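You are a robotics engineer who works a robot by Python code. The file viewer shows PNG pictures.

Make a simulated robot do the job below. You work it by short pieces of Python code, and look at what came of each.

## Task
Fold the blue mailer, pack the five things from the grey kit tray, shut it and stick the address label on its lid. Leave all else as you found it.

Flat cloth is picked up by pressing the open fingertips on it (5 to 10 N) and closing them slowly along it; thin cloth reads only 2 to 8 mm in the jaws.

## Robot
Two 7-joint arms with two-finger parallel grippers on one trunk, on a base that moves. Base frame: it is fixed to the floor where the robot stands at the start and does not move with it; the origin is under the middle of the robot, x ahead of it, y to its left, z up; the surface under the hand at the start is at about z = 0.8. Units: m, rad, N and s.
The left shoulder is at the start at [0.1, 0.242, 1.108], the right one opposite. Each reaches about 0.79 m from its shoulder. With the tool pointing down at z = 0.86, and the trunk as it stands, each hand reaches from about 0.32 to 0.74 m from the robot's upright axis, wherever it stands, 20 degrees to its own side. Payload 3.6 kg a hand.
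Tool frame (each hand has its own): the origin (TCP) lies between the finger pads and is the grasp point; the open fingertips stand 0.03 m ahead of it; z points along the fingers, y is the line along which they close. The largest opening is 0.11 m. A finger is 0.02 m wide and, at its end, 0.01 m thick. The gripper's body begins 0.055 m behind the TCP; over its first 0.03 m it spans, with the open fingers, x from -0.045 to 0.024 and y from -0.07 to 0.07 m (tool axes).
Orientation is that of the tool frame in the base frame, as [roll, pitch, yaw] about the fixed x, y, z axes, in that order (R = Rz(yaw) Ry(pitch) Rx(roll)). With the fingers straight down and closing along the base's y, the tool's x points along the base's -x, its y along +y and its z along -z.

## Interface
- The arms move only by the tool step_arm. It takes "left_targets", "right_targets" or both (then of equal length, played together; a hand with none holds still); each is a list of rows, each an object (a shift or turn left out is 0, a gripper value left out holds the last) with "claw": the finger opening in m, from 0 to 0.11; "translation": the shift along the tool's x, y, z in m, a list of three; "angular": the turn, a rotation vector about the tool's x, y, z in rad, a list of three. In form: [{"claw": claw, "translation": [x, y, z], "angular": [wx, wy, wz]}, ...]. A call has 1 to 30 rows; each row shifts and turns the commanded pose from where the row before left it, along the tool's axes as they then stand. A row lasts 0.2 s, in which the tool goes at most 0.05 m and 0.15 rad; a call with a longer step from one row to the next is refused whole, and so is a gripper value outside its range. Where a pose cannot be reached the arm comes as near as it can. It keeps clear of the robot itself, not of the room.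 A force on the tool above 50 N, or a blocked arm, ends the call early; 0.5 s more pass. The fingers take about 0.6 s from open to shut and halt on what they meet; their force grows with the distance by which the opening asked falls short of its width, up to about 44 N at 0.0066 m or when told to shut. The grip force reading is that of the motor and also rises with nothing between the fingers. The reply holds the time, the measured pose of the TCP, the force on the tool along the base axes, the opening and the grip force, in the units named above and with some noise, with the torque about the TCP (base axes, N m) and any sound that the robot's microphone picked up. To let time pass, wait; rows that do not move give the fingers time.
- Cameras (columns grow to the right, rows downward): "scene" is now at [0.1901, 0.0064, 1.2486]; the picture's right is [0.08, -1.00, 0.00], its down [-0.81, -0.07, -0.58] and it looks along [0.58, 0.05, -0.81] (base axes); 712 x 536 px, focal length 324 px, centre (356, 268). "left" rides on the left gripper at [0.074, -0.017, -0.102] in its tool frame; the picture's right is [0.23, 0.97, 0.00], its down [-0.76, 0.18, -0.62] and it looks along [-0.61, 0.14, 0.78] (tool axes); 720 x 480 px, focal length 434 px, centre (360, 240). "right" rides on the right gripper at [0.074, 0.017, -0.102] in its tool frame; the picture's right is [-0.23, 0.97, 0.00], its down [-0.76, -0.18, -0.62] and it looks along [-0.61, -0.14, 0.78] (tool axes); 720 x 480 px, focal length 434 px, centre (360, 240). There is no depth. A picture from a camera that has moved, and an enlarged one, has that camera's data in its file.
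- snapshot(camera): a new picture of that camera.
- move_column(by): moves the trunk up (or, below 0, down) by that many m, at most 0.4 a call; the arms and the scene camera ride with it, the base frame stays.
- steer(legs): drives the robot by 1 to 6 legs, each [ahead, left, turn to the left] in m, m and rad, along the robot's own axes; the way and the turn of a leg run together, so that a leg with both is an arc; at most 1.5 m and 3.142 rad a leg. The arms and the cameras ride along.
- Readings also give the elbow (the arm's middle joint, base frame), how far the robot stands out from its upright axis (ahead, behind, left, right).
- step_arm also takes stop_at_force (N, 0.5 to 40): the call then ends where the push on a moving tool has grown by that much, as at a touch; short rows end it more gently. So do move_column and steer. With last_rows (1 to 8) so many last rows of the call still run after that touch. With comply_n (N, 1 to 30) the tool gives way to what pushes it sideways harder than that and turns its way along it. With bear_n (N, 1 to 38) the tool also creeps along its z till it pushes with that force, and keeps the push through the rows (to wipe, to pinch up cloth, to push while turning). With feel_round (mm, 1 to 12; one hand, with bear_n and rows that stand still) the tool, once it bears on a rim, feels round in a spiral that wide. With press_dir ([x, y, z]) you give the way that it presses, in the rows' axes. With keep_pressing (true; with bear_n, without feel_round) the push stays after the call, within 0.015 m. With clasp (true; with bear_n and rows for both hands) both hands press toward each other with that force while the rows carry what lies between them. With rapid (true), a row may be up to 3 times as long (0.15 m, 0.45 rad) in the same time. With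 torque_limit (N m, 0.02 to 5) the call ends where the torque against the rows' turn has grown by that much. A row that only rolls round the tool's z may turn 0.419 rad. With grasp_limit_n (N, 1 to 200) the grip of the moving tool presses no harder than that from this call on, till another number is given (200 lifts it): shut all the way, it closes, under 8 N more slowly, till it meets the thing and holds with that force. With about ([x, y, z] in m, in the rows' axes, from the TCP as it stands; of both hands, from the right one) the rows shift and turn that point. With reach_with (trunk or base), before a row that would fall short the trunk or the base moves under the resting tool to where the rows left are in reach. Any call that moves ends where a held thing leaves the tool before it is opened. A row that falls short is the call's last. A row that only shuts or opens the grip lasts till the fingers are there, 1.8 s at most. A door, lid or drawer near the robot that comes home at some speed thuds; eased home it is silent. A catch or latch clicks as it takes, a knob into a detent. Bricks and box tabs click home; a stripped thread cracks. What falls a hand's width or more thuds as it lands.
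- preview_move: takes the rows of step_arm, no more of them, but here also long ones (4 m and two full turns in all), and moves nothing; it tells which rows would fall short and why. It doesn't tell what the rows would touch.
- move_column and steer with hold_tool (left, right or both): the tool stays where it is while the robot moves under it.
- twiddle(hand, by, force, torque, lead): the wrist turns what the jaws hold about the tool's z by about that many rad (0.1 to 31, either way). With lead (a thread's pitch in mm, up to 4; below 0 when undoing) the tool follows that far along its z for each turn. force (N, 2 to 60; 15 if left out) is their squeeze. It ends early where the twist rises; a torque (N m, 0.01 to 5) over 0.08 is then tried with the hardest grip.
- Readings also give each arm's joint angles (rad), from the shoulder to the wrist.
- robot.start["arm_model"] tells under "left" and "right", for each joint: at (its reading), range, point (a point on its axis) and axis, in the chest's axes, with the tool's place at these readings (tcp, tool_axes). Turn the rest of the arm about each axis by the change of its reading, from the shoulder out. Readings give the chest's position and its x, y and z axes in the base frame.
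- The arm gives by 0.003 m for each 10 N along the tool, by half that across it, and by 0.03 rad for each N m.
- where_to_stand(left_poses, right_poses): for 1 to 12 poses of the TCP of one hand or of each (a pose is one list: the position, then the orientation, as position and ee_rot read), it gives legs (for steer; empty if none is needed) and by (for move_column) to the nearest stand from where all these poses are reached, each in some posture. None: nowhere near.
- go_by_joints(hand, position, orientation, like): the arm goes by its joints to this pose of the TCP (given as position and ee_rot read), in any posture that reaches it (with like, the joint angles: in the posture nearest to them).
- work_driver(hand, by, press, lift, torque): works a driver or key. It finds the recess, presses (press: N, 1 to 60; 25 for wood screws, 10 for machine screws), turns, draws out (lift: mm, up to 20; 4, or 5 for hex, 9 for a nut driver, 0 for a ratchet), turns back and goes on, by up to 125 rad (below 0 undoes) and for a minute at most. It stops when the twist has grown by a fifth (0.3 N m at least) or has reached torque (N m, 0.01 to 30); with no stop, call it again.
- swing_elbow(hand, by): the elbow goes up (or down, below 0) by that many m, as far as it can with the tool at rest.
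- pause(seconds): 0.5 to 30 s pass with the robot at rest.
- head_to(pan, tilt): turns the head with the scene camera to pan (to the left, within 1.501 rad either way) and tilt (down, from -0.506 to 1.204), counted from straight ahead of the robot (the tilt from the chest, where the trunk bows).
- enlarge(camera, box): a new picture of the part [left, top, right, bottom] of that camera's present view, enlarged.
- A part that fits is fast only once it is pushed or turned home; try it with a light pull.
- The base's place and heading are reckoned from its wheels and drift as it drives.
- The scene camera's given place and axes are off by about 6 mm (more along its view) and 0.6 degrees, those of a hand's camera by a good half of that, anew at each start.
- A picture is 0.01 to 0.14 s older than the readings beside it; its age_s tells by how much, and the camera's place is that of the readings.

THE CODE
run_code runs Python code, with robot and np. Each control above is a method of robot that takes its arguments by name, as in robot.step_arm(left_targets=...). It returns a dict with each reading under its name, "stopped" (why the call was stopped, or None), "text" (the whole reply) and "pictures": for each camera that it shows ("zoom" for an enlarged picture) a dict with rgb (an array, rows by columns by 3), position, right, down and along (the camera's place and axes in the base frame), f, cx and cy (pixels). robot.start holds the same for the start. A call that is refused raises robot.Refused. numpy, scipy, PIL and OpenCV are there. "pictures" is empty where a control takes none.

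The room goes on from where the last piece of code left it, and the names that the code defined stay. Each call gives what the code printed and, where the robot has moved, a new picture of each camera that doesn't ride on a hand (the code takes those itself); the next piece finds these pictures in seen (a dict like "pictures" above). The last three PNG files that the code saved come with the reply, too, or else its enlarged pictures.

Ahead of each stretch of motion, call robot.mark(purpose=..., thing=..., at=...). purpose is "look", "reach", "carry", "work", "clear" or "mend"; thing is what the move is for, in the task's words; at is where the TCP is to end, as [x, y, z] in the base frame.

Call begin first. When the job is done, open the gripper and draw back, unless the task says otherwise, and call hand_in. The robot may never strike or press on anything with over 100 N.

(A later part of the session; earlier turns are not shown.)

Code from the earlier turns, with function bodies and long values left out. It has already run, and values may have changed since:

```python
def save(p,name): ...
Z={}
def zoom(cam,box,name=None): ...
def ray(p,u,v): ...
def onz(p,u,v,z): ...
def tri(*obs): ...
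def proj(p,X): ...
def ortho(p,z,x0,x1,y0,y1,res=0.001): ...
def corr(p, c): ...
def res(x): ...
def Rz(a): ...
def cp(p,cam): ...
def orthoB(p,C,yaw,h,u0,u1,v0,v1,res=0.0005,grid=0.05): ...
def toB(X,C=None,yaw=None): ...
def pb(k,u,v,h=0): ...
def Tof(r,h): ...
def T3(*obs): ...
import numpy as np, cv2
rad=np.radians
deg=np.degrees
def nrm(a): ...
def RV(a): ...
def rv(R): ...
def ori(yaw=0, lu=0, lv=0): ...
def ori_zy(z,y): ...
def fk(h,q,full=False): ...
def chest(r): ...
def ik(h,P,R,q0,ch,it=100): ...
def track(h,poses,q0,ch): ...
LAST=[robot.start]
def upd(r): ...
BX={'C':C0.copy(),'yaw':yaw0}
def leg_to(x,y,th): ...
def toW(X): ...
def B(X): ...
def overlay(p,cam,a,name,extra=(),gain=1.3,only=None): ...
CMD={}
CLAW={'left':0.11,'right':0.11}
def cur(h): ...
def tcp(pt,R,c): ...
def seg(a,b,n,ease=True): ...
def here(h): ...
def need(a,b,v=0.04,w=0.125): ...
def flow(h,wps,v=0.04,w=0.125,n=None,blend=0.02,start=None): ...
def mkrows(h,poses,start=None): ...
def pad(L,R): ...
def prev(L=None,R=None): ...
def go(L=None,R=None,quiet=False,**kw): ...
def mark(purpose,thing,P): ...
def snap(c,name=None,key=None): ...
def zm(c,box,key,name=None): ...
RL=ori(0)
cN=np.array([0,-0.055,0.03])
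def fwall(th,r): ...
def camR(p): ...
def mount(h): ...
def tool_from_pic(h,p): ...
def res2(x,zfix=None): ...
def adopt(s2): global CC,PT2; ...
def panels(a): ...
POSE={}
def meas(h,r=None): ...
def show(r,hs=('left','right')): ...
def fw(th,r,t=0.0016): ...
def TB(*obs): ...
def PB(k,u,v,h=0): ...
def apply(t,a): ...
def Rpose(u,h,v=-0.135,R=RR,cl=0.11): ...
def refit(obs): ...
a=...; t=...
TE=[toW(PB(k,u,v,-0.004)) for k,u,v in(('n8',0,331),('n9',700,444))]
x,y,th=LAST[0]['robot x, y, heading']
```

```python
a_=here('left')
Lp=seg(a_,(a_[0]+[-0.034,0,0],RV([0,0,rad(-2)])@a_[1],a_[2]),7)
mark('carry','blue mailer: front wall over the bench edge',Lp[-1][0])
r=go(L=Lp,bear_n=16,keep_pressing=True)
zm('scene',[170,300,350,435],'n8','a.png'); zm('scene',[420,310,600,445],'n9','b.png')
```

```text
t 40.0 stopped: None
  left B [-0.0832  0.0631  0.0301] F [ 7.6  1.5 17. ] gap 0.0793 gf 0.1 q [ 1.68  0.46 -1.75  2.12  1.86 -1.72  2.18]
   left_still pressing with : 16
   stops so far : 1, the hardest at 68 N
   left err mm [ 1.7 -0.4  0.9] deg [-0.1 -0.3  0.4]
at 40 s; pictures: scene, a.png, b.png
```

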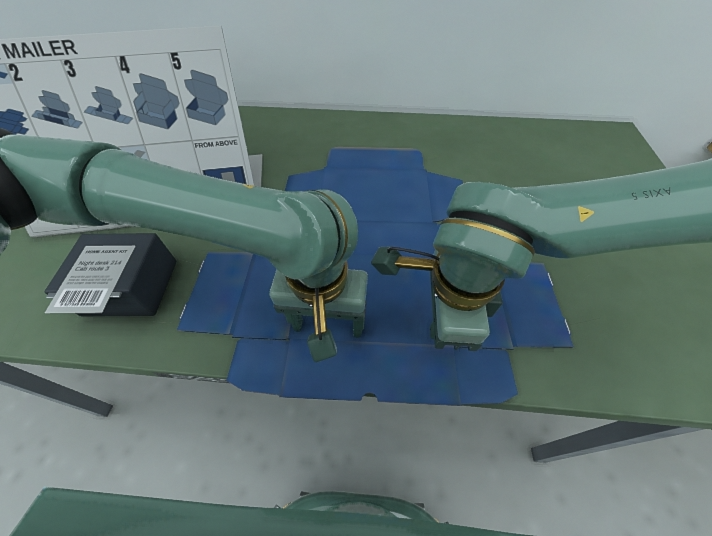

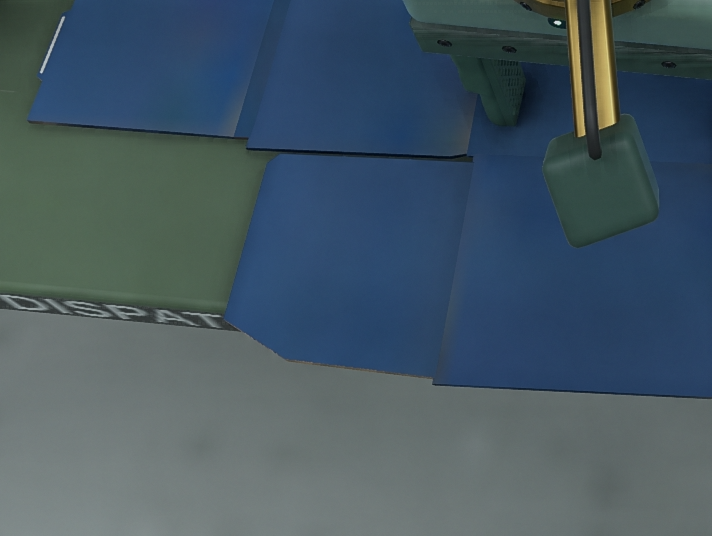

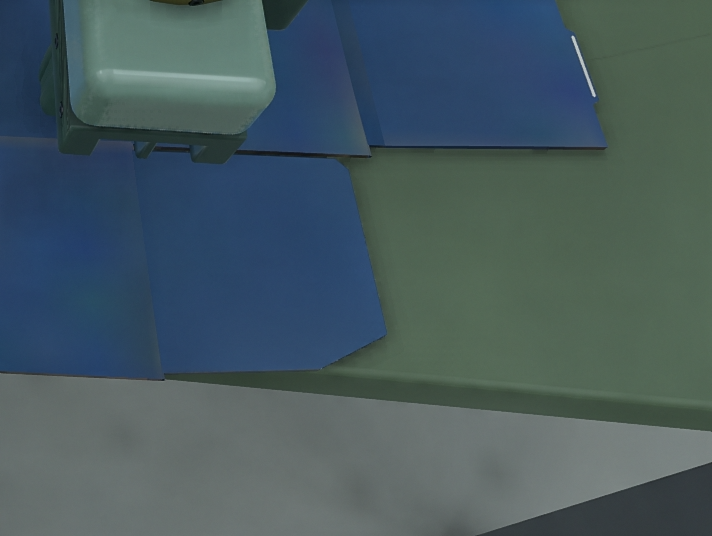

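```python
t,a=refit([('n8',28,121,(-0.0759,0.2927)),('n8',246,149,(-0.0826,0.2063)),('n8',433,383,(-0.163,0.12,0.001)),('n9',606,147,(-0.0759,-0.2927)),('n9',371,155,(-0.0826,-0.2063)),('n9',163,378,(-0.163,-0.12,0.001))])
apply(t,a); print(BX,deg(BX['yaw'])); print([B(x) for x in TE], meas('left')[0])
RR=ori(-90,lu=-8)
CMD.clear(); a_=here('left')
Lp=flow('left',[(a_[0]+[0.004,0,0.012],a_[1],0.085),((0.03,0.05,0.042),RL,0.11),((0.035,0.05,0.0325),RL,0.11)],v=0.025,blend=0.008,n=9)
Rp=flow('right',[Rpose(-0.170,0.02,v=-0.095,R=RR),Rpose(-0.166,-0.013,v=-0.095,R=RR)],v=0.02,blend=0.008,n=9)
prev(Lp,Rp)
```

```text
shift mm [-19.3644  -0.7885] turn 0.01789379003554139 res mm [[-0.8, -0.4], [0.2, 0.0], [0.7, 0.3], [-0.4, -0.0], [-0.2, 0.3], [0.6, -0.1]]
{'C': array([ 0.4729, -0.1277,  0.8026]), 'yaw': np.float64(-0.21598139766603075)} -12.37482253960025
[array([-0.1385,  0.2811, -0.004 ]), array([-0.1625, -0.2958, -0.004 ])] [-0.0638  0.0639  0.0301]
preview: 9 rows: every row is in reach
at 40 s; pictures: scene
```

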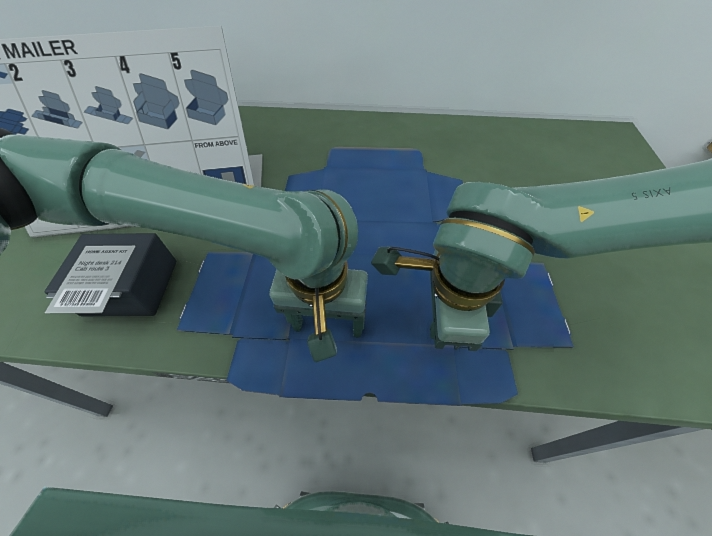

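```python
Rp=flow('right',[Rpose(-0.171,0.025,v=-0.095,R=RR),Rpose(-0.1665,-0.0115,v=-0.095,R=RR)],v=0.02,blend=0.008,n=9)
Rp=[(p,R,0.11) for p,R,c in Rp]
mark('reach','blue mailer: front wall overhang and base',Rp[-1][0])
r=go(Lp,Rp,grasp_limit_n=200)
mark('work','blue mailer: hold the base down',Lp[-1][0])
CMD.pop('left'); r=go(L=[here('left')]*4,bear_n=30,keep_pressing=True)
p,R=meas('right'); print(p+R@cN)
zm('right',[130,130,430,330],'r6','a.png')
```

```text
t 42.8 stopped: None
  left B [0.0314 0.0509 0.0312] F [-5.1  1.4 10.5] gap 0.1094 gf 0.1 q [ 1.67  0.38 -1.69  1.71  1.97 -1.72  1.89]
  right B [-0.1197 -0.0961  0.026 ] F [-0.2  0.3  0.5] gap 0.1102 gf 0.0 q [ 1.72  0.5  -1.88  2.38 -2.53  1.72 -0.18]
   stops so far : 1, the hardest at 68 N
   left err mm [-3.6  0.9 -1.3] deg [ 0.   0.7 -0.5]
   right err mm [-3.4 -1.1  0.2] deg [-0.1  0.2 -0.1]
t 43.9 stopped: None
  left B [0.0309 0.0503 0.0291] F [-6.6  5.4 29.1] gap 0.1093 gf 0.0 q [ 1.66  0.37 -1.69  1.7   1.96 -1.72  1.89]
   left_mean force : [-5.03, 4.52, 26.25]
   left_still pressing with : 30
   right_mean force : [0.25, -0.04, -0.08]
   stops so far : 1, the hardest at 68 N
   left err mm [-0.5 -0.6 -2.1] deg [-0.  -0.4  0. ]
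[-0.1678 -0.0944 -0.0112]
at 44 s; pictures: scene, a.png
```

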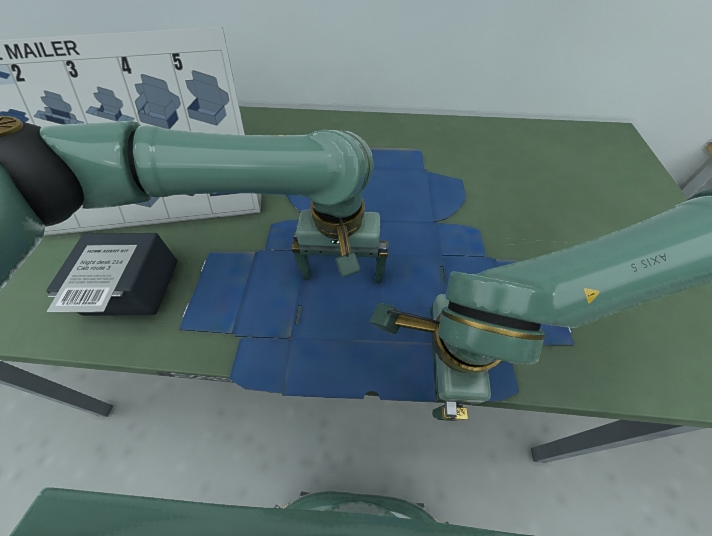

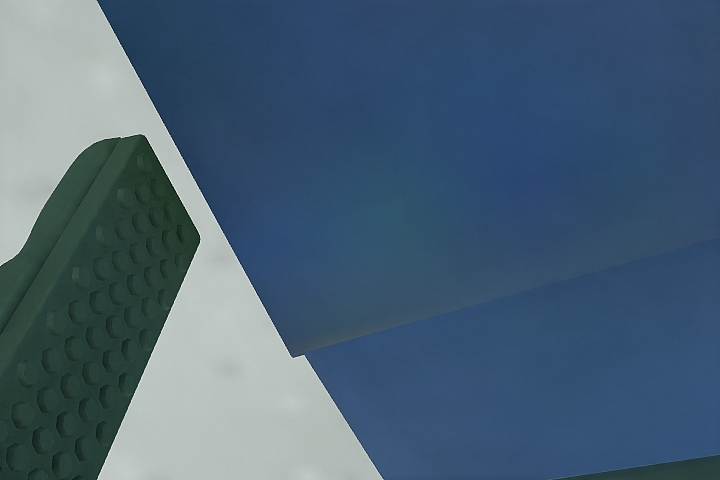

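```python
zm('scene',[170,300,350,435],'n8','a.png'); zm('scene',[420,310,600,445],'n9','b.png')
print(PB('r6',293,357,0.001),PB('r6',98,0,0.001))
```

```text
[-0.1599 -0.1215  0.001 ] [-0.1601 -0.0608  0.001 ]
at 44 s; pictures: a.png, b.png
```

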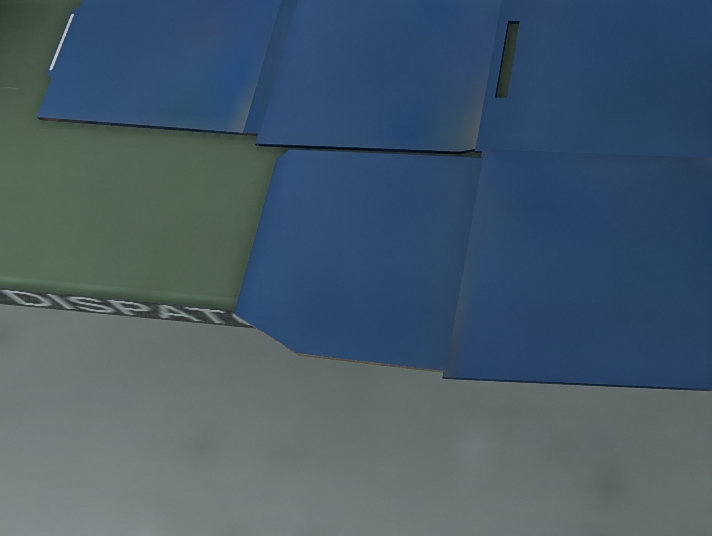

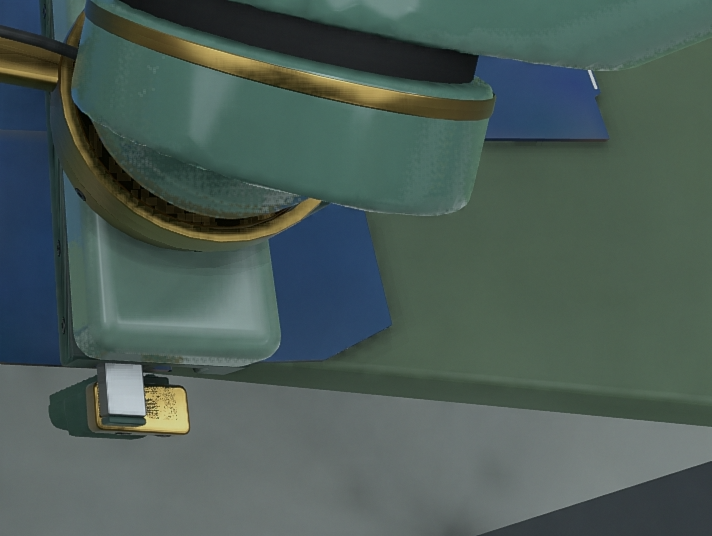

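```python
apply(np.array([0.003,-0.0015]),0.001)
CMD.pop('right',None); a_=here('right')
mark('work','blue mailer: fold front wall up',a_[0]+[0,0,0.02])
r=go(R=[(a_[0],a_[1],0.0)],grasp_limit_n=4)
zm('right',[130,130,430,330],'r6','a.png')
Rp=[(a_[0]+[0,0,dh],a_[1],0.0) for dh in(0.002,0.006,0.011,0.016,0.02,0.02,0.02,0.02)]
r=go(R=Rp)
zm('right',[130,130,430,330],'r6','b.png')
```

```text
t 49.1 stopped: None
  right B [-0.1236 -0.0944  0.0278] F [-4.2 -3.1  0.3] gap 0.0865 gf 3.0 q [ 1.72  0.5  -1.88  2.39 -2.53  1.72 -0.18]
   left_mean force : [-3.55, 5.22, 29.5]
   left_still pressing with : 30
   right_mean force : [-3.6, -1.02, -0.29]
   stops so far : 1, the hardest at 68 N
   right err mm [-2.9 -1.5  1.6] deg [-0.1 -0.   0.4]
t 51.2 stopped: stopped in row 5 (left hand): the force on the tool passed its limit at 66 N (the readings are from after the stop); the commanded pose is now the measured one
  right B [-0.122  -0.0949  0.0361] F [-1.7  0.1  0.5] gap 0.0774 gf 0.2 q [ 1.74  0.5  -1.86  2.4  -2.5   1.74 -0.19]
   stops so far : 2, the hardest at 68 N
   stopped in row 5 (left hand) : the force on the tool passed its limit at 66 N (the readings are from after the stop); the commanded pose is now the measured one
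   right err mm [ -1.3  -2.  -10.1] deg [-0.3  0.7  0.5]
at 52 s; hardest force stop 66 N; pictures: scene, a.png, b.png
```

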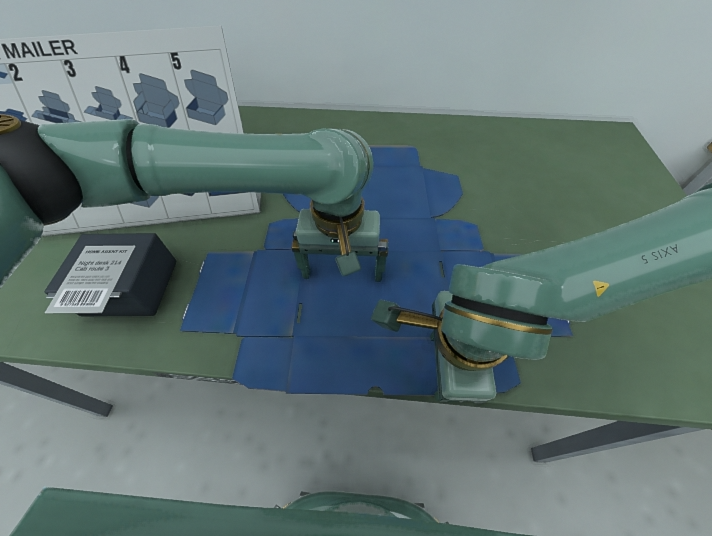

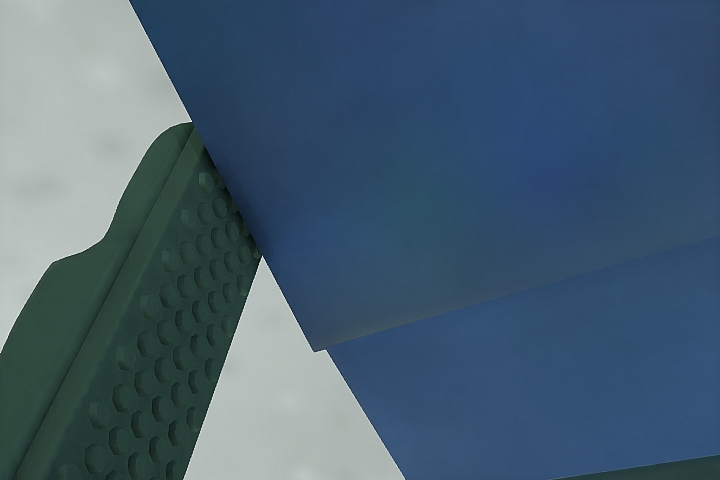

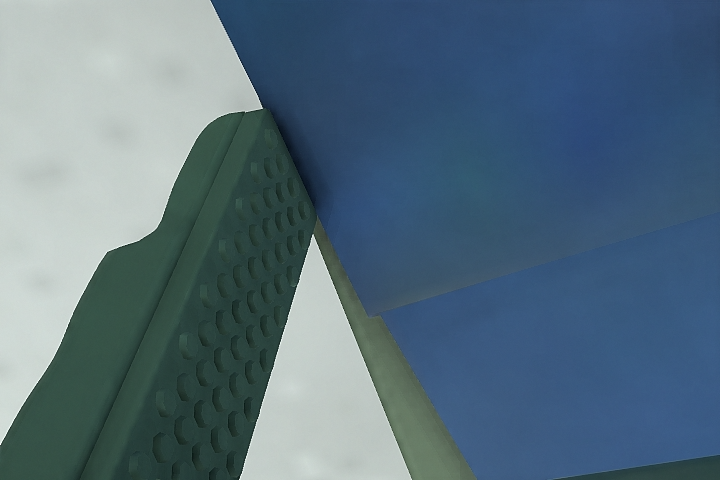

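```python
print(LAST[0]['text'])
print(meas('left'),meas('right'))
zm('scene',[170,220,400,392],'n8','a.png'); zm('scene',[420,290,600,425],'n9','b.png'); snap('left','c.png','left3')
```

```text
time_s: 51.2
left_position: [0.5176, -0.0862, 0.8324]
left_ee_rot: [-3.141, -0.001, 2.923]
left_wrist_force: [0.4, -0.5, 1.4]
left_torque: [-0.04, -0.03, 0.01]
left_finger_gap: 0.1092
left_grasp_force: 0.1
left_joint angles: [1.669, 0.375, -1.688, 1.705, 1.957, -1.712, 1.899]
left_elbow: [0.4949, 0.1975, 1.0705]
right_position: [0.3348, -0.1964, 0.8396]
right_ee_rot: [3.012, 0.008, 1.361]
right_wrist_force: [-1.6, 0.5, 0.5]
right_torque: [0.02, 0.08, 0.0]
right_finger_gap: 0.0774
right_grasp_force: 0.2
right_joint angles: [1.738, 0.501, -1.861, 2.398, -2.496, 1.738, -0.192]
right_elbow: [0.313, -0.4746, 1.0852]
right joints allow a turn about the tool's z of: [3.491, -3.665]
trunk travel left (down, up): [-0.227, 0.536]
robot x, y, heading: [0.0287, -0.0221, -0.248]
stands out: [0.543, 0.313, 0.39, 0.435]
chest position: [0.1079, -0.0432, 1.1131]
chest axes: [[0.9462, -0.2366, -0.2208], [0.2426, 0.9701, 0.0001], [0.2142, -0.0536, 0.9753]]
head pan, tilt: [0.084, 0.948]
stops so far: 2, the hardest at 68 N
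stopped in row 5 (left hand): the force on the tool passed its limit at 66 N (the readings are from after the stop); the commanded pose is now the measured one
(array([0.0316, 0.0512, 0.0296]), array([[-1.    ,  0.0036, -0.0031],
       [ 0.0036,  1.    ,  0.001 ],
       [ 0.0031,  0.001 , -1.    ]])) (array([-0.122 , -0.0949,  0.0361]), array([[-0.0046,  0.9918,  0.1277],
       [ 1.    ,  0.0055, -0.0065],
       [-0.0072,  0.1276, -0.9918]]))
at 55 s; pictures: a.png, b.png, c.png
```

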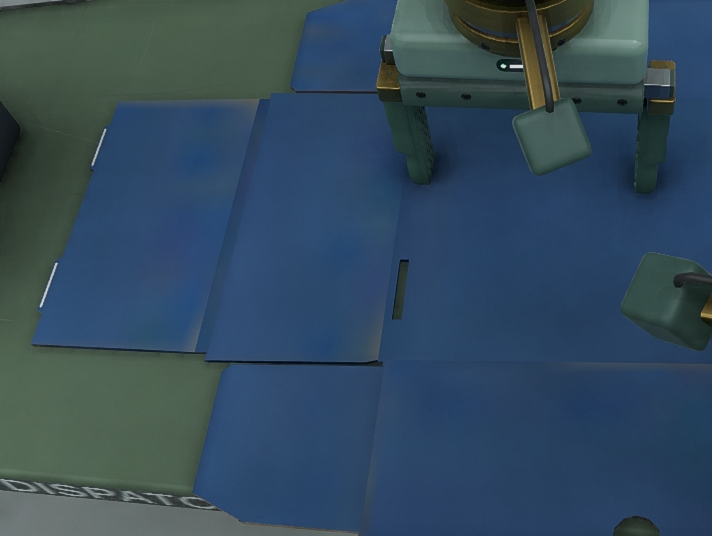

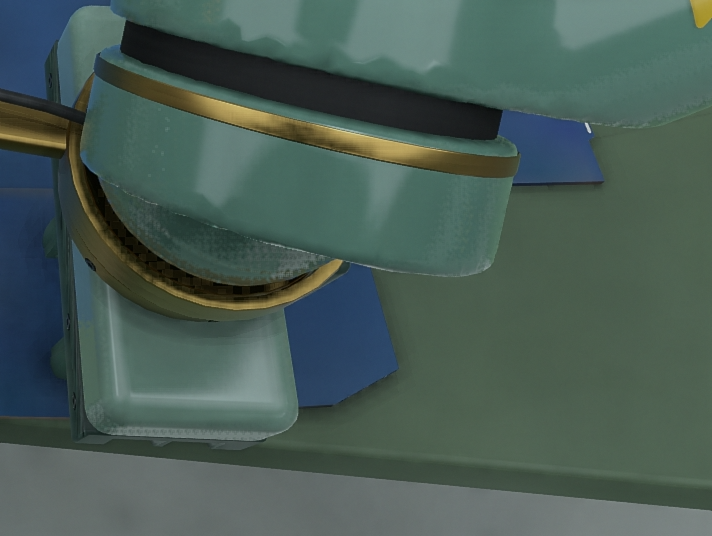

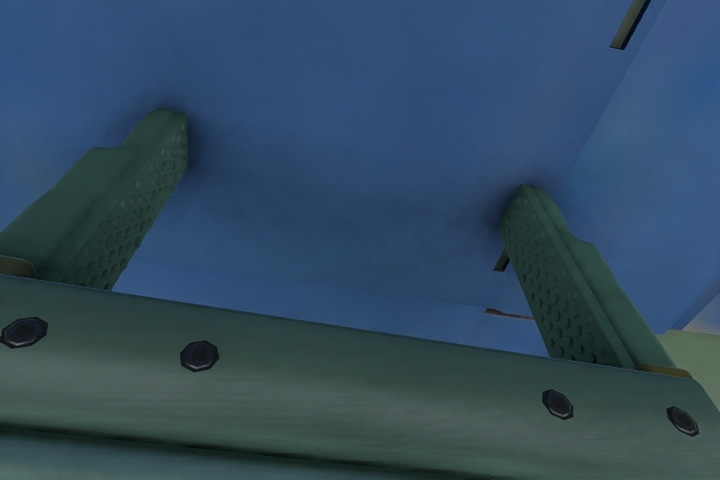

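```python
t,a=refit([('n8',32,344,(-0.0759,0.2927)),('n8',205,360,(-0.0826,0.2063)),('n8',393,319,(-0.06,0.1188)),('n8',409,260,(-0.0261,0.1143)),('n9',603,182,(-0.0759,-0.2927)),('n9',398,370,(-0.146,-0.1965,0.001))])
apply(t,a); print(BX,deg(BX['yaw'])); te=[B(x) for x in TE]; print(te)
for v in(0.19,0.11,0.05,0,-0.1): print(v,'table edge u',np.interp(v,[te[1][1],te[0][1]],[te[1][0],te[0][0]]))
x,y,th=LAST[0]['robot x, y, heading']; print(B([x,y,0]))
CMD.clear()
def fwpose(th,v,depth=0.014,cl=0.03,yaw=0,sh=0):
    Rw=RV([0,rad(th),0]); R=Rw@RV([0,0,rad(yaw)])@ori(-90,lu=-90)
    tip=np.array([-0.0815+sh,v,-0.0008])+Rw@np.array([-(0.0815-depth),0,0])
    return (tcp(tip,R,(0,0,0.03)),R,cl)
for s_ in(0.10,0.14,0.18,0.22):
    a_=here('left'); 
    print(s_); prev(L=[(a_[0]+[0,0.03,0.05],a_[1],0.05),fwpose(60,0.09,sh=s_-0.02),fwpose(30,0.09,sh=s_-0.02),fwpose(0,0.09,sh=s_-0.02),fwpose(0,0.09,sh=s_)]+[fwpose(t,0.09,sh=s_) for t in(30,60,90,120)],R=[(np.array([s_,-0.12,0.1]),ori(-90),0.11)])
```

```text
shift mm [ 6.0159 -1.4554] turn 1.6260059331374284 res mm [[-0.2, -0.7], [0.2, -0.1], [-0.3, 0.6], [0.2, 0.2], [-0.3, -0.3], [0.3, 0.3]]
{'C': array([ 0.4811, -0.1325,  0.8026]), 'yaw': np.float64(-0.18660224047581986)} -10.691520826949741
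[array([-0.1391,  0.2882, -0.004 ]), array([-0.18  , -0.2877, -0.004 ])]
0.19 table edge u -0.14606755984203876
0.11 table edge u -0.15175667772273588
0.05 table edge u -0.15602351613325868
0 table edge u -0.15957921480869436
-0.1 table edge u -0.16669061215956574
[-0.4651  0.0245 -0.8026]
0.1
preview: 9 rows: left hand would fall short: row 3, 4, 5, 6 (row 3: the arm would meet the robot's body; short by 0.022 m and 0.227 rad; another posture of the arm reaches the last pose; with reach_with the robot looks for a place from which the rows are in reach)
0.14
preview: 9 rows: left hand would fall short: row 4 (row 4: the arm would meet the robot's body; short by 0.044 m and 0.454 rad; another posture of the arm reaches the last pose; with reach_with the robot looks for a place from which the rows are in reach)
0.18
preview: 9 rows: left hand would fall short: row 9 (row 9: the arm is stretched; short by 0.007 m and 0.052 rad; the last pose is in reach with the trunk moved by -0.15 m; with reach_with the robot looks for a place from which the rows are in reach)
0.22
preview: 9 rows: left hand would fall short: row 9 (row 9: the arm is stretched; short by 0.021 m and 0.227 rad; the last pose is in reach with the trunk moved by -0.15 m; with reach_with the robot looks for a place from which the rows are in reach)
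right hand would fall short: row 2, 4, 6, 8, 9 (row 2: the arm is stretched; short by 0.003 m and 0.0 rad; the last pose is in reach with the trunk moved by -0.15 m; with reach_with the robot looks for a place from which the rows are in reach)
at 56 s; pictures: scene
```

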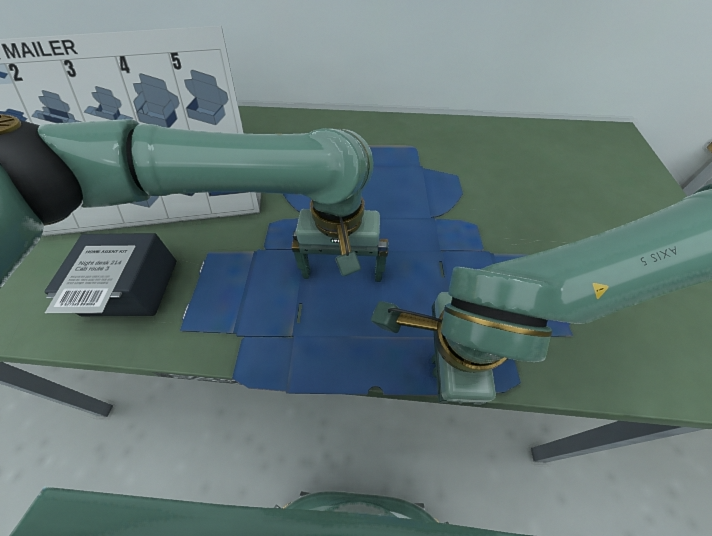

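```python
CMD.clear(); CLAW['right']=0.0774
S_=0.12
RH=ori(-90,lv=-12)
aL=here('left'); aR=here('right')
Lp=flow('left',[(aL[0]+[0,0,0.035],aL[1],0.10),(np.array([-0.05,0.11,0.10]),ori(-90,lu=-15),0.04)],n=14)
Rp=flow('right',[(aR[0]+[-0.004,0,0.035],aR[1],0.08),(np.array([0.03,-0.085,0.085]),RH,0.07)],n=14)
if prev(Lp,Rp):
    mark('clear','blue mailer: hands off before the step back',Lp[-1][0])
    go(Lp,Rp,grasp_limit_n=200)
    mark('reach','blue mailer: room to get under the front wall',Lp[-1][0]-[S_,0,0])
    r=upd(robot.steer(legs=[[-S_,0,0]])); CMD.clear(); show(r); print(r['robot x, y, heading'])
    zm('scene',[200,180,540,436],'n7'); overlay(Z['n7'],'scene',{},'a.png')
    overlay(POSE['left'][2],'left',{},'b.png'); overlay(POSE['right'][2],'right',{},'c.png')
```

```text
preview: 14 rows: every row is in reach
t 59.2 stopped: None
  left B [-0.0496  0.1102  0.0984] F [0.2 0.  0.3] gap 0.0404 gf 0.0 q [ 1.69  0.62 -1.56  2.33  1.88 -2.    0.85]
  right B [ 0.0278 -0.0849  0.0871] F [-0.1  0.6  0.7] gap 0.0701 gf 0.0 q [ 1.75  0.56 -1.63  1.79 -2.    1.55 -0.86]
   stops so far : 2, the hardest at 68 N
   left err mm [ 0.4  0.2 -1.6] deg [-0.2  0.1 -0.1]
   right err mm [-2.2  0.1  2.1] deg [ 0.2 -0.2 -0.3]
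t 61.0 stopped: None
  left B [-0.1675  0.1144  0.0991] F [-0.1 -0.5  0.1] gap 0.0404 gf 0.0 q [ 1.69  0.62 -1.56  2.32  1.88 -2.    0.85]
  right B [-0.0903 -0.0788  0.0862] F [-0.2 -0.1  0.3] gap 0.0701 gf 0.1 q [ 1.75  0.56 -1.63  1.79 -2.    1.55 -0.85]
   stops so far : 2, the hardest at 68 N
[-0.0865, 0.0085, -0.248]
at 61 s; pictures: scene, a.png, b.png, c.png
```

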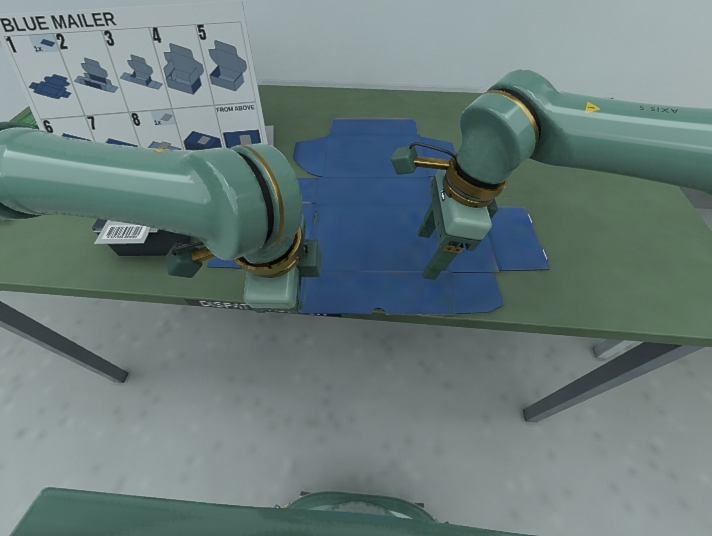

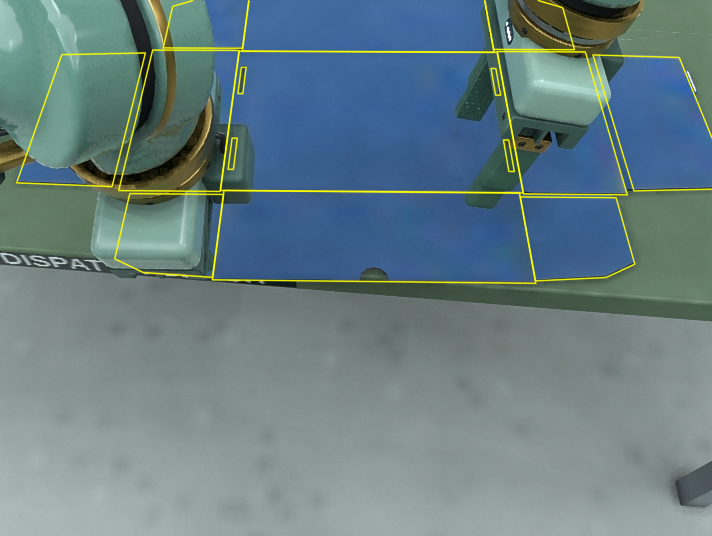

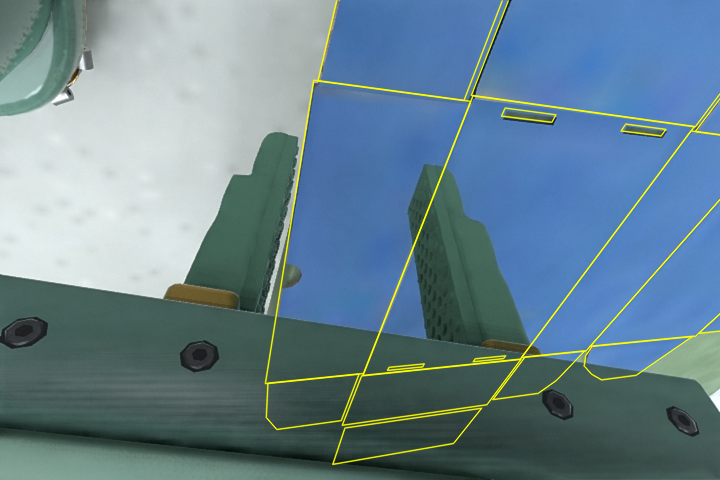

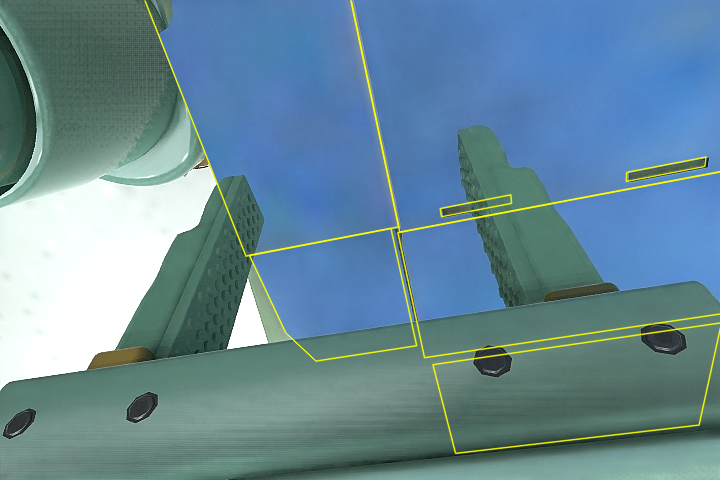

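```python
VL=0.098
R60=ori(-90,lu=-60)
def Llow(u,h,g,R=R60): return (tcp((u,VL,h),R,(0,-g/2,0.03)),R,g)
cR=(-0.01,0,0.03)
Lp=flow('left',[Llow(-0.19,0.012,0.04,ori(-90,lu=-55)),Llow(-0.156,-0.0105,0.04)],v=0.025,w=0.11,blend=0.01)
Rp=flow('right',[(tcp((0.01,-0.055,0.015),RH,cR),RH,0.07),(tcp((0.01,-0.055,0.002),RH,cR),RH,0.07)],v=0.02,blend=0.008,n=len(Lp))
def arcL(th,d,g):
    a=rad(th); c=np.array([-0.0815-0.0815*np.cos(a)-0.0016*np.sin(a),0.0815*np.sin(a)-0.0016*np.cos(a)])
    t=c+d*np.array([np.cos(rad(30)),-np.sin(rad(30))]); return Llow(t[0],t[1],g)
ARC=[arcL(*x) for x in((2,0.009,0.04),(6,0.010,0.036),(11,0.013,0.03),(17,0.018,0.022),(23,0.025,0.014),(28,0.032,0.008),(30,0.035,0.004))]
ok=prev(Lp+ARC+[fwpose(t,VL,0.035,0.0) for t in(45,60,75,90,105,125)],Rp)
if ok:
    mark('reach','blue mailer: under the front wall',Lp[-1][0])
    go(Lp,Rp)
    snap('left','a.png','left4'); overlay(Z['left4'],'left',{},'b.png')
```

```text
preview: 22 rows: left hand would fall short: row 6, 7, 8, 9, 10, 11 (row 6: the arm would meet the robot's body; short by 0.01 m and 0.105 rad; another posture of the arm reaches the last pose; with reach_with the robot looks for a place from which the rows are in reach)
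at 61 s; pictures: scene
```

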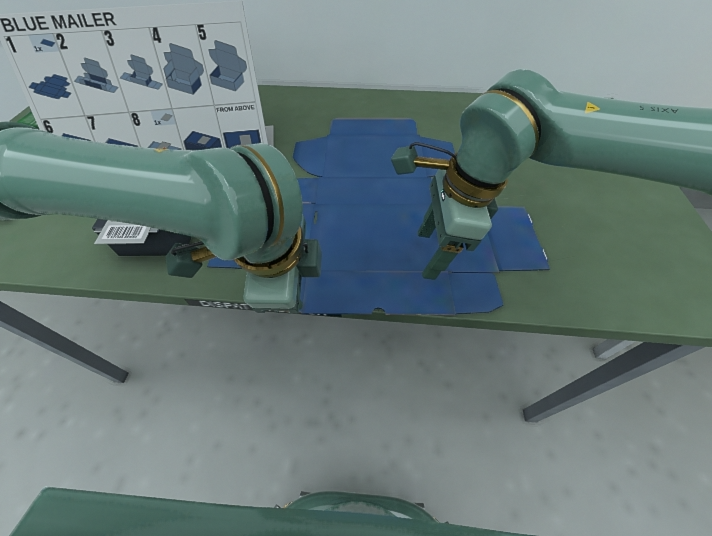

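```python
def planL(lean,yw):
    th0=90-lean
    Rt=fwpose(th0,VL,yaw=yw)[1]
    def Llow(u,h,g,R=Rt): return (tcp((u,VL,h),R,(0,-g/2,0.03)),R,g)
    def arcL(th,d,g):
        a=rad(th); c=np.array([-0.0815-0.0815*np.cos(a)-0.0016*np.sin(a),0.0815*np.sin(a)-0.0016*np.cos(a)])
        t=c+d*np.array([np.cos(rad(th0)),-np.sin(rad(th0))]); return Llow(t[0],t[1],g)
    t0=np.array([-0.156,-0.002-0.007*np.tan(rad(th0))-0.004]); bk=t0+0.03*np.array([-np.cos(rad(th0)),np.sin(rad(th0))])
    Lp=flow('left',[Llow(bk[0],bk[1],0.04,fwpose(th0+6,VL,yaw=yw)[1]),Llow(t0[0],t0[1],0.04)],v=0.025,w=0.11,blend=0.01)
    ARC=[arcL(f*th0,d,g) for f,d,g in((0.05,0.010,0.04),(0.17,0.011,0.036),(0.33,0.013,0.03),(0.52,0.018,0.022),(0.72,0.025,0.014),(0.9,0.032,0.008),(1,0.035,0.004))]
    return Lp,ARC
for lean,yw in((50,0),(55,-12),(50,-12),(45,0)):
    Lp,ARC=planL(lean,yw); print(lean,yw)
    Rp=flow('right',[(tcp((0.01,-0.055,0.015),RH,cR),RH,0.07),(tcp((0.01,-0.055,0.002),RH,cR),RH,0.07)],v=0.02,blend=0.008,n=len(Lp))
    prev(Lp+ARC+[fwpose(t,VL,0.035,0.0,yaw=yw) for t in(52,60,75,90,105,125)],Rp)
```

```text
50 0
preview: 20 rows: every row is in reach
55 -12
preview: 21 rows: left hand would fall short: row 4, 5, 6, 7 (row 4: joint 4 at its end (1 is at the shoulder); short by 0.003 m and 0.035 rad; another posture of the arm reaches the last pose; with reach_with the robot looks for a place from which the rows are in reach)
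50 -12
preview: 20 rows: left hand would fall short: row 5, 6 (row 5: joint 4 at its end (1 is at the shoulder); short by 0.013 m and 0.122 rad; another posture of the arm reaches the last pose; with reach_with the robot looks for a place from which the rows are in reach)
45 0
preview: 19 rows: every row is in reach
at 61 s; pictures: scene
```

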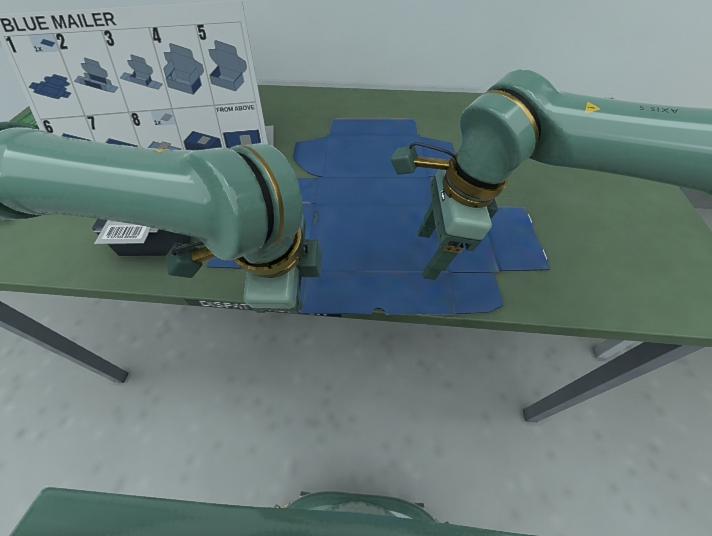

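```python
Lp,ARC=planL(50,0)
Rp=flow('right',[(tcp((0.01,-0.055,0.015),RH,cR),RH,0.07),(tcp((0.01,-0.055,0.002),RH,cR),RH,0.07)],v=0.02,blend=0.008,n=len(Lp))
mark('reach','blue mailer: under the front wall',Lp[-1][0])
go(Lp,Rp)
p,R=meas('left'); print(p+R@[0,-0.02,0.03]); p,R=meas('right'); print(p+R@cR)
zm('left',[160,60,460,260],'l7','a.png')
```

```text
t 63.3 stopped: None
  left B [-0.1675  0.0986  0.0228] F [ 0.2 -0.6 -0.6] gap 0.0404 gf 0.1 q [ 1.52  0.41 -2.03  2.38  1.14 -2.38  1.43]
  right B [ 0.011  -0.053   0.0343] F [-0.2  0.2  0. ] gap 0.0701 gf 0.0 q [ 1.67  0.26 -1.66  1.18 -1.92  1.49 -1.17]
   stops so far : 2, the hardest at 68 N
   left err mm [-1.4  0.6  0.1] deg [-0.1  0.1 -0.1]
   right err mm [ 1.  -1.5  0.9] deg [ 0.1  0.1 -0.1]
[-0.1575  0.0985 -0.0118]
[ 0.011  -0.0565  0.0029]
at 63 s; pictures: scene, a.png
```

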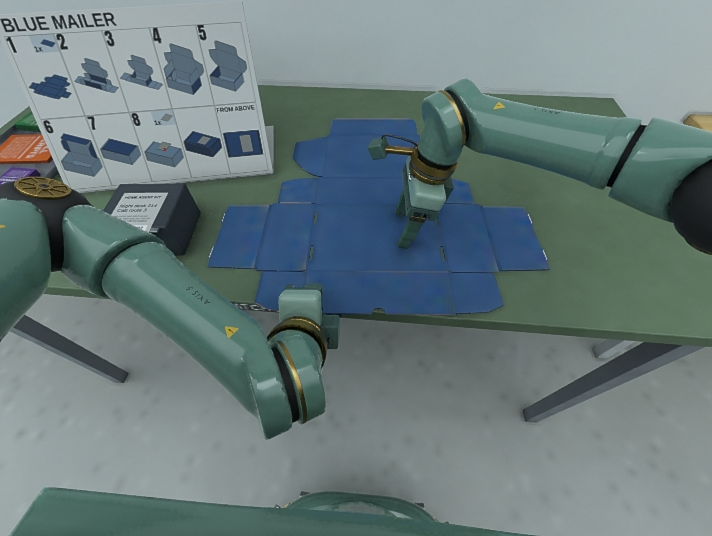

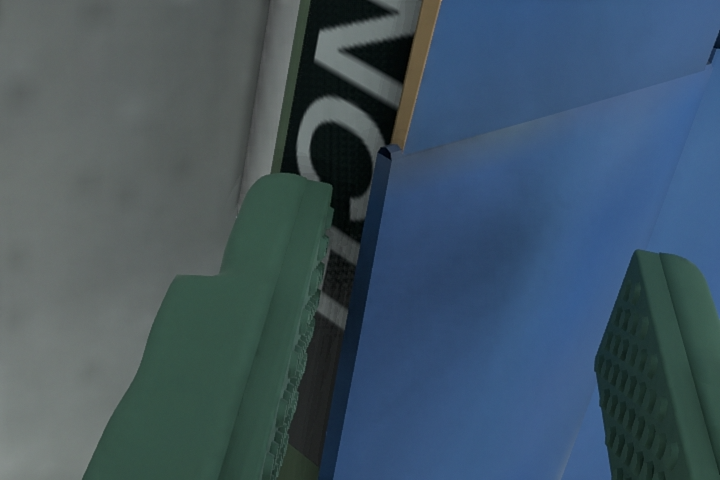

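```python
Rd=(tcp((0.01,-0.055,-0.0035),RH,cR),RH,0.07)
mark('work','blue mailer: fold front wall up',ARC[-1][0])
Lh=here('left')
r=go([Lh,seg(Lh,ARC[0],2,False)[0]]+ARC[:3]+[ARC[2]]*4,seg(here('right'),Rd,2))
print(np.array(r['left_mean force'])@Rz(BX['yaw']))
zm('left',[160,60,460,260],'l7'); overlay(Z['l7'],'left',{'F':13},'a.png')
```

```text
t 65.2 stopped: None
  left B [-0.1679  0.0984  0.04  ] F [-1.2  0.9 -1.7] gap 0.0303 gf 1.1 q [ 1.54  0.42 -1.99  2.4   1.2  -2.42  1.43]
  right B [ 0.012  -0.0528  0.0329] F [0.8 0.2 7. ] gap 0.0697 gf 0.0 q [ 1.66  0.26 -1.66  1.18 -1.92  1.49 -1.17]
   left_mean force : [-0.83, 0.65, -2.62]
   right_mean force : [1.53, -0.23, 6.89]
   stops so far : 2, the hardest at 68 N
   left err mm [-3.3  0.4  0.5] deg [ 0.1 -0.   0. ]
   right err mm [ 2.  -1.4  5. ] deg [ 0.1  0.1 -0.3]
[-0.9362  0.4847 -2.62  ]
at 65 s; pictures: scene, a.png
```

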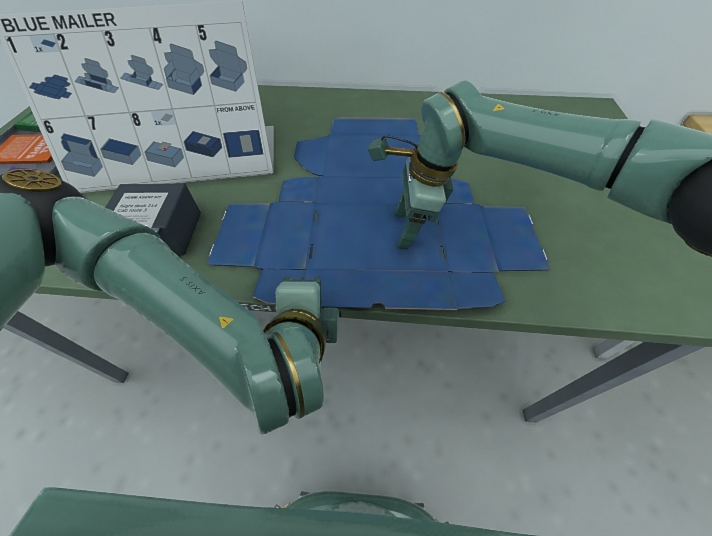

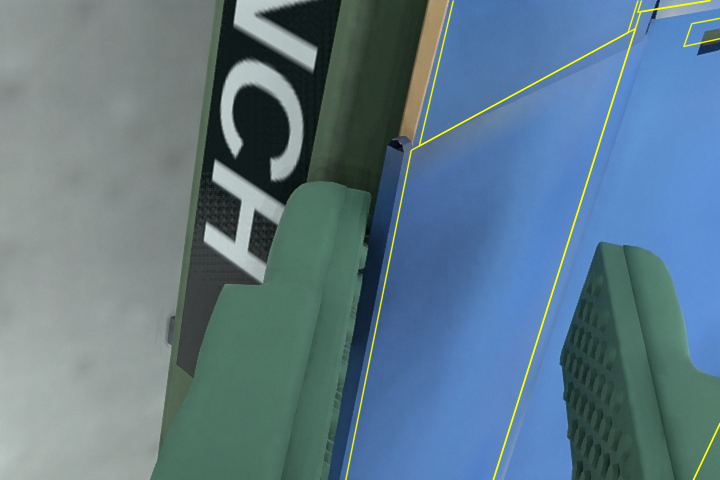

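```python
mark('work','blue mailer: fold front wall up',ARC[-1][0])
r=go(L=ARC[3:]+[(ARC[-1][0],ARC[-1][1],0.0)],grasp_limit_n=25)
print(np.array(r['left_torque'])@Rz(BX['yaw']),r['right_wrist_force'])
def crease_torque(h,r,pt):
    F=np.array(r.get(h+'_mean force',r[h+'_wrist_force']))@Rz(BX['yaw']); T=np.array(r[h+'_torque'])@Rz(BX['yaw'])
    return T+np.cross(meas(h)[0]-np.array(pt),F)
print(crease_torque('left',r,(-0.0815,0,0)))
overlay(POSE['left'][2],'left',{'F':40},'a.png'); zm('scene',[200,150,540,406],'n7'); overlay(Z['n7'],'scene',{'F':40},'b.png')
```

```text
t 66.7 stopped: None
  left B [-0.1418  0.0997  0.0486] F [-3.   3.3  0.2] gap 0.0053 gf 19.3 q [ 1.59  0.45 -1.96  2.37  1.15 -2.27  1.28]
   stops so far : 2, the hardest at 68 N
   left err mm [-1.9  1.7 -0.8] deg [ 0.2  0.1 -0.3]
[ 0.3332 -0.2017 -0.14  ] [3.9, -1.3, 5.7]
[ 0.1923 -0.3339 -0.0436]
at 67 s; pictures: scene, a.png, b.png
```

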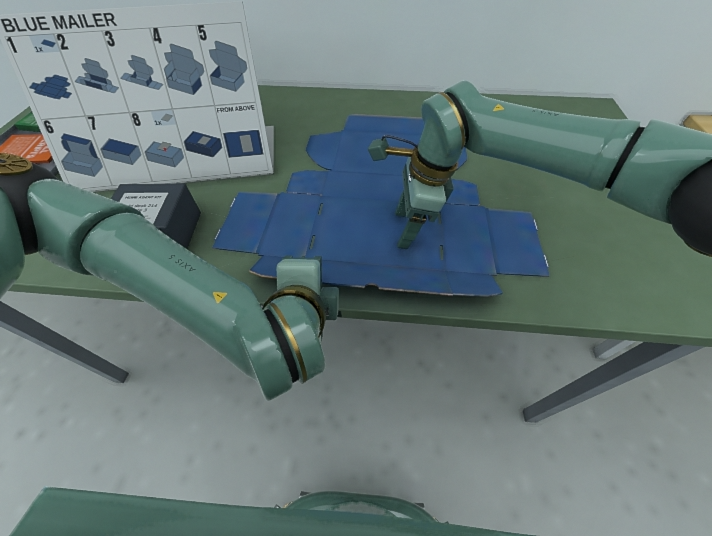

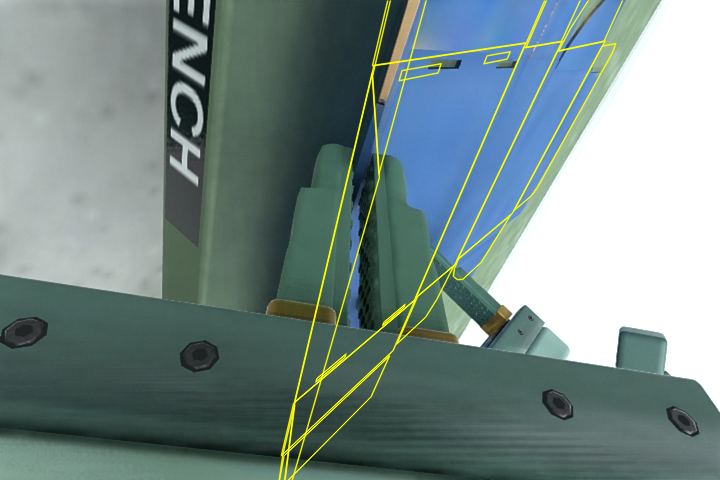

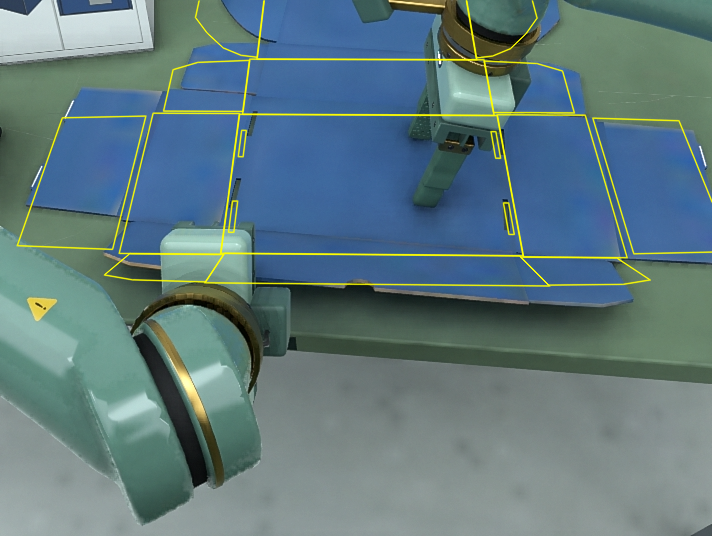

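```python
zm('scene',[200,160,380,295],'n8','a.png'); zm('scene',[380,180,560,315],'n9','b.png'); zm('left',[270,20,540,200],'l8','c.png')
```

```text
at 67 s; pictures: a.png, b.png, c.png
```

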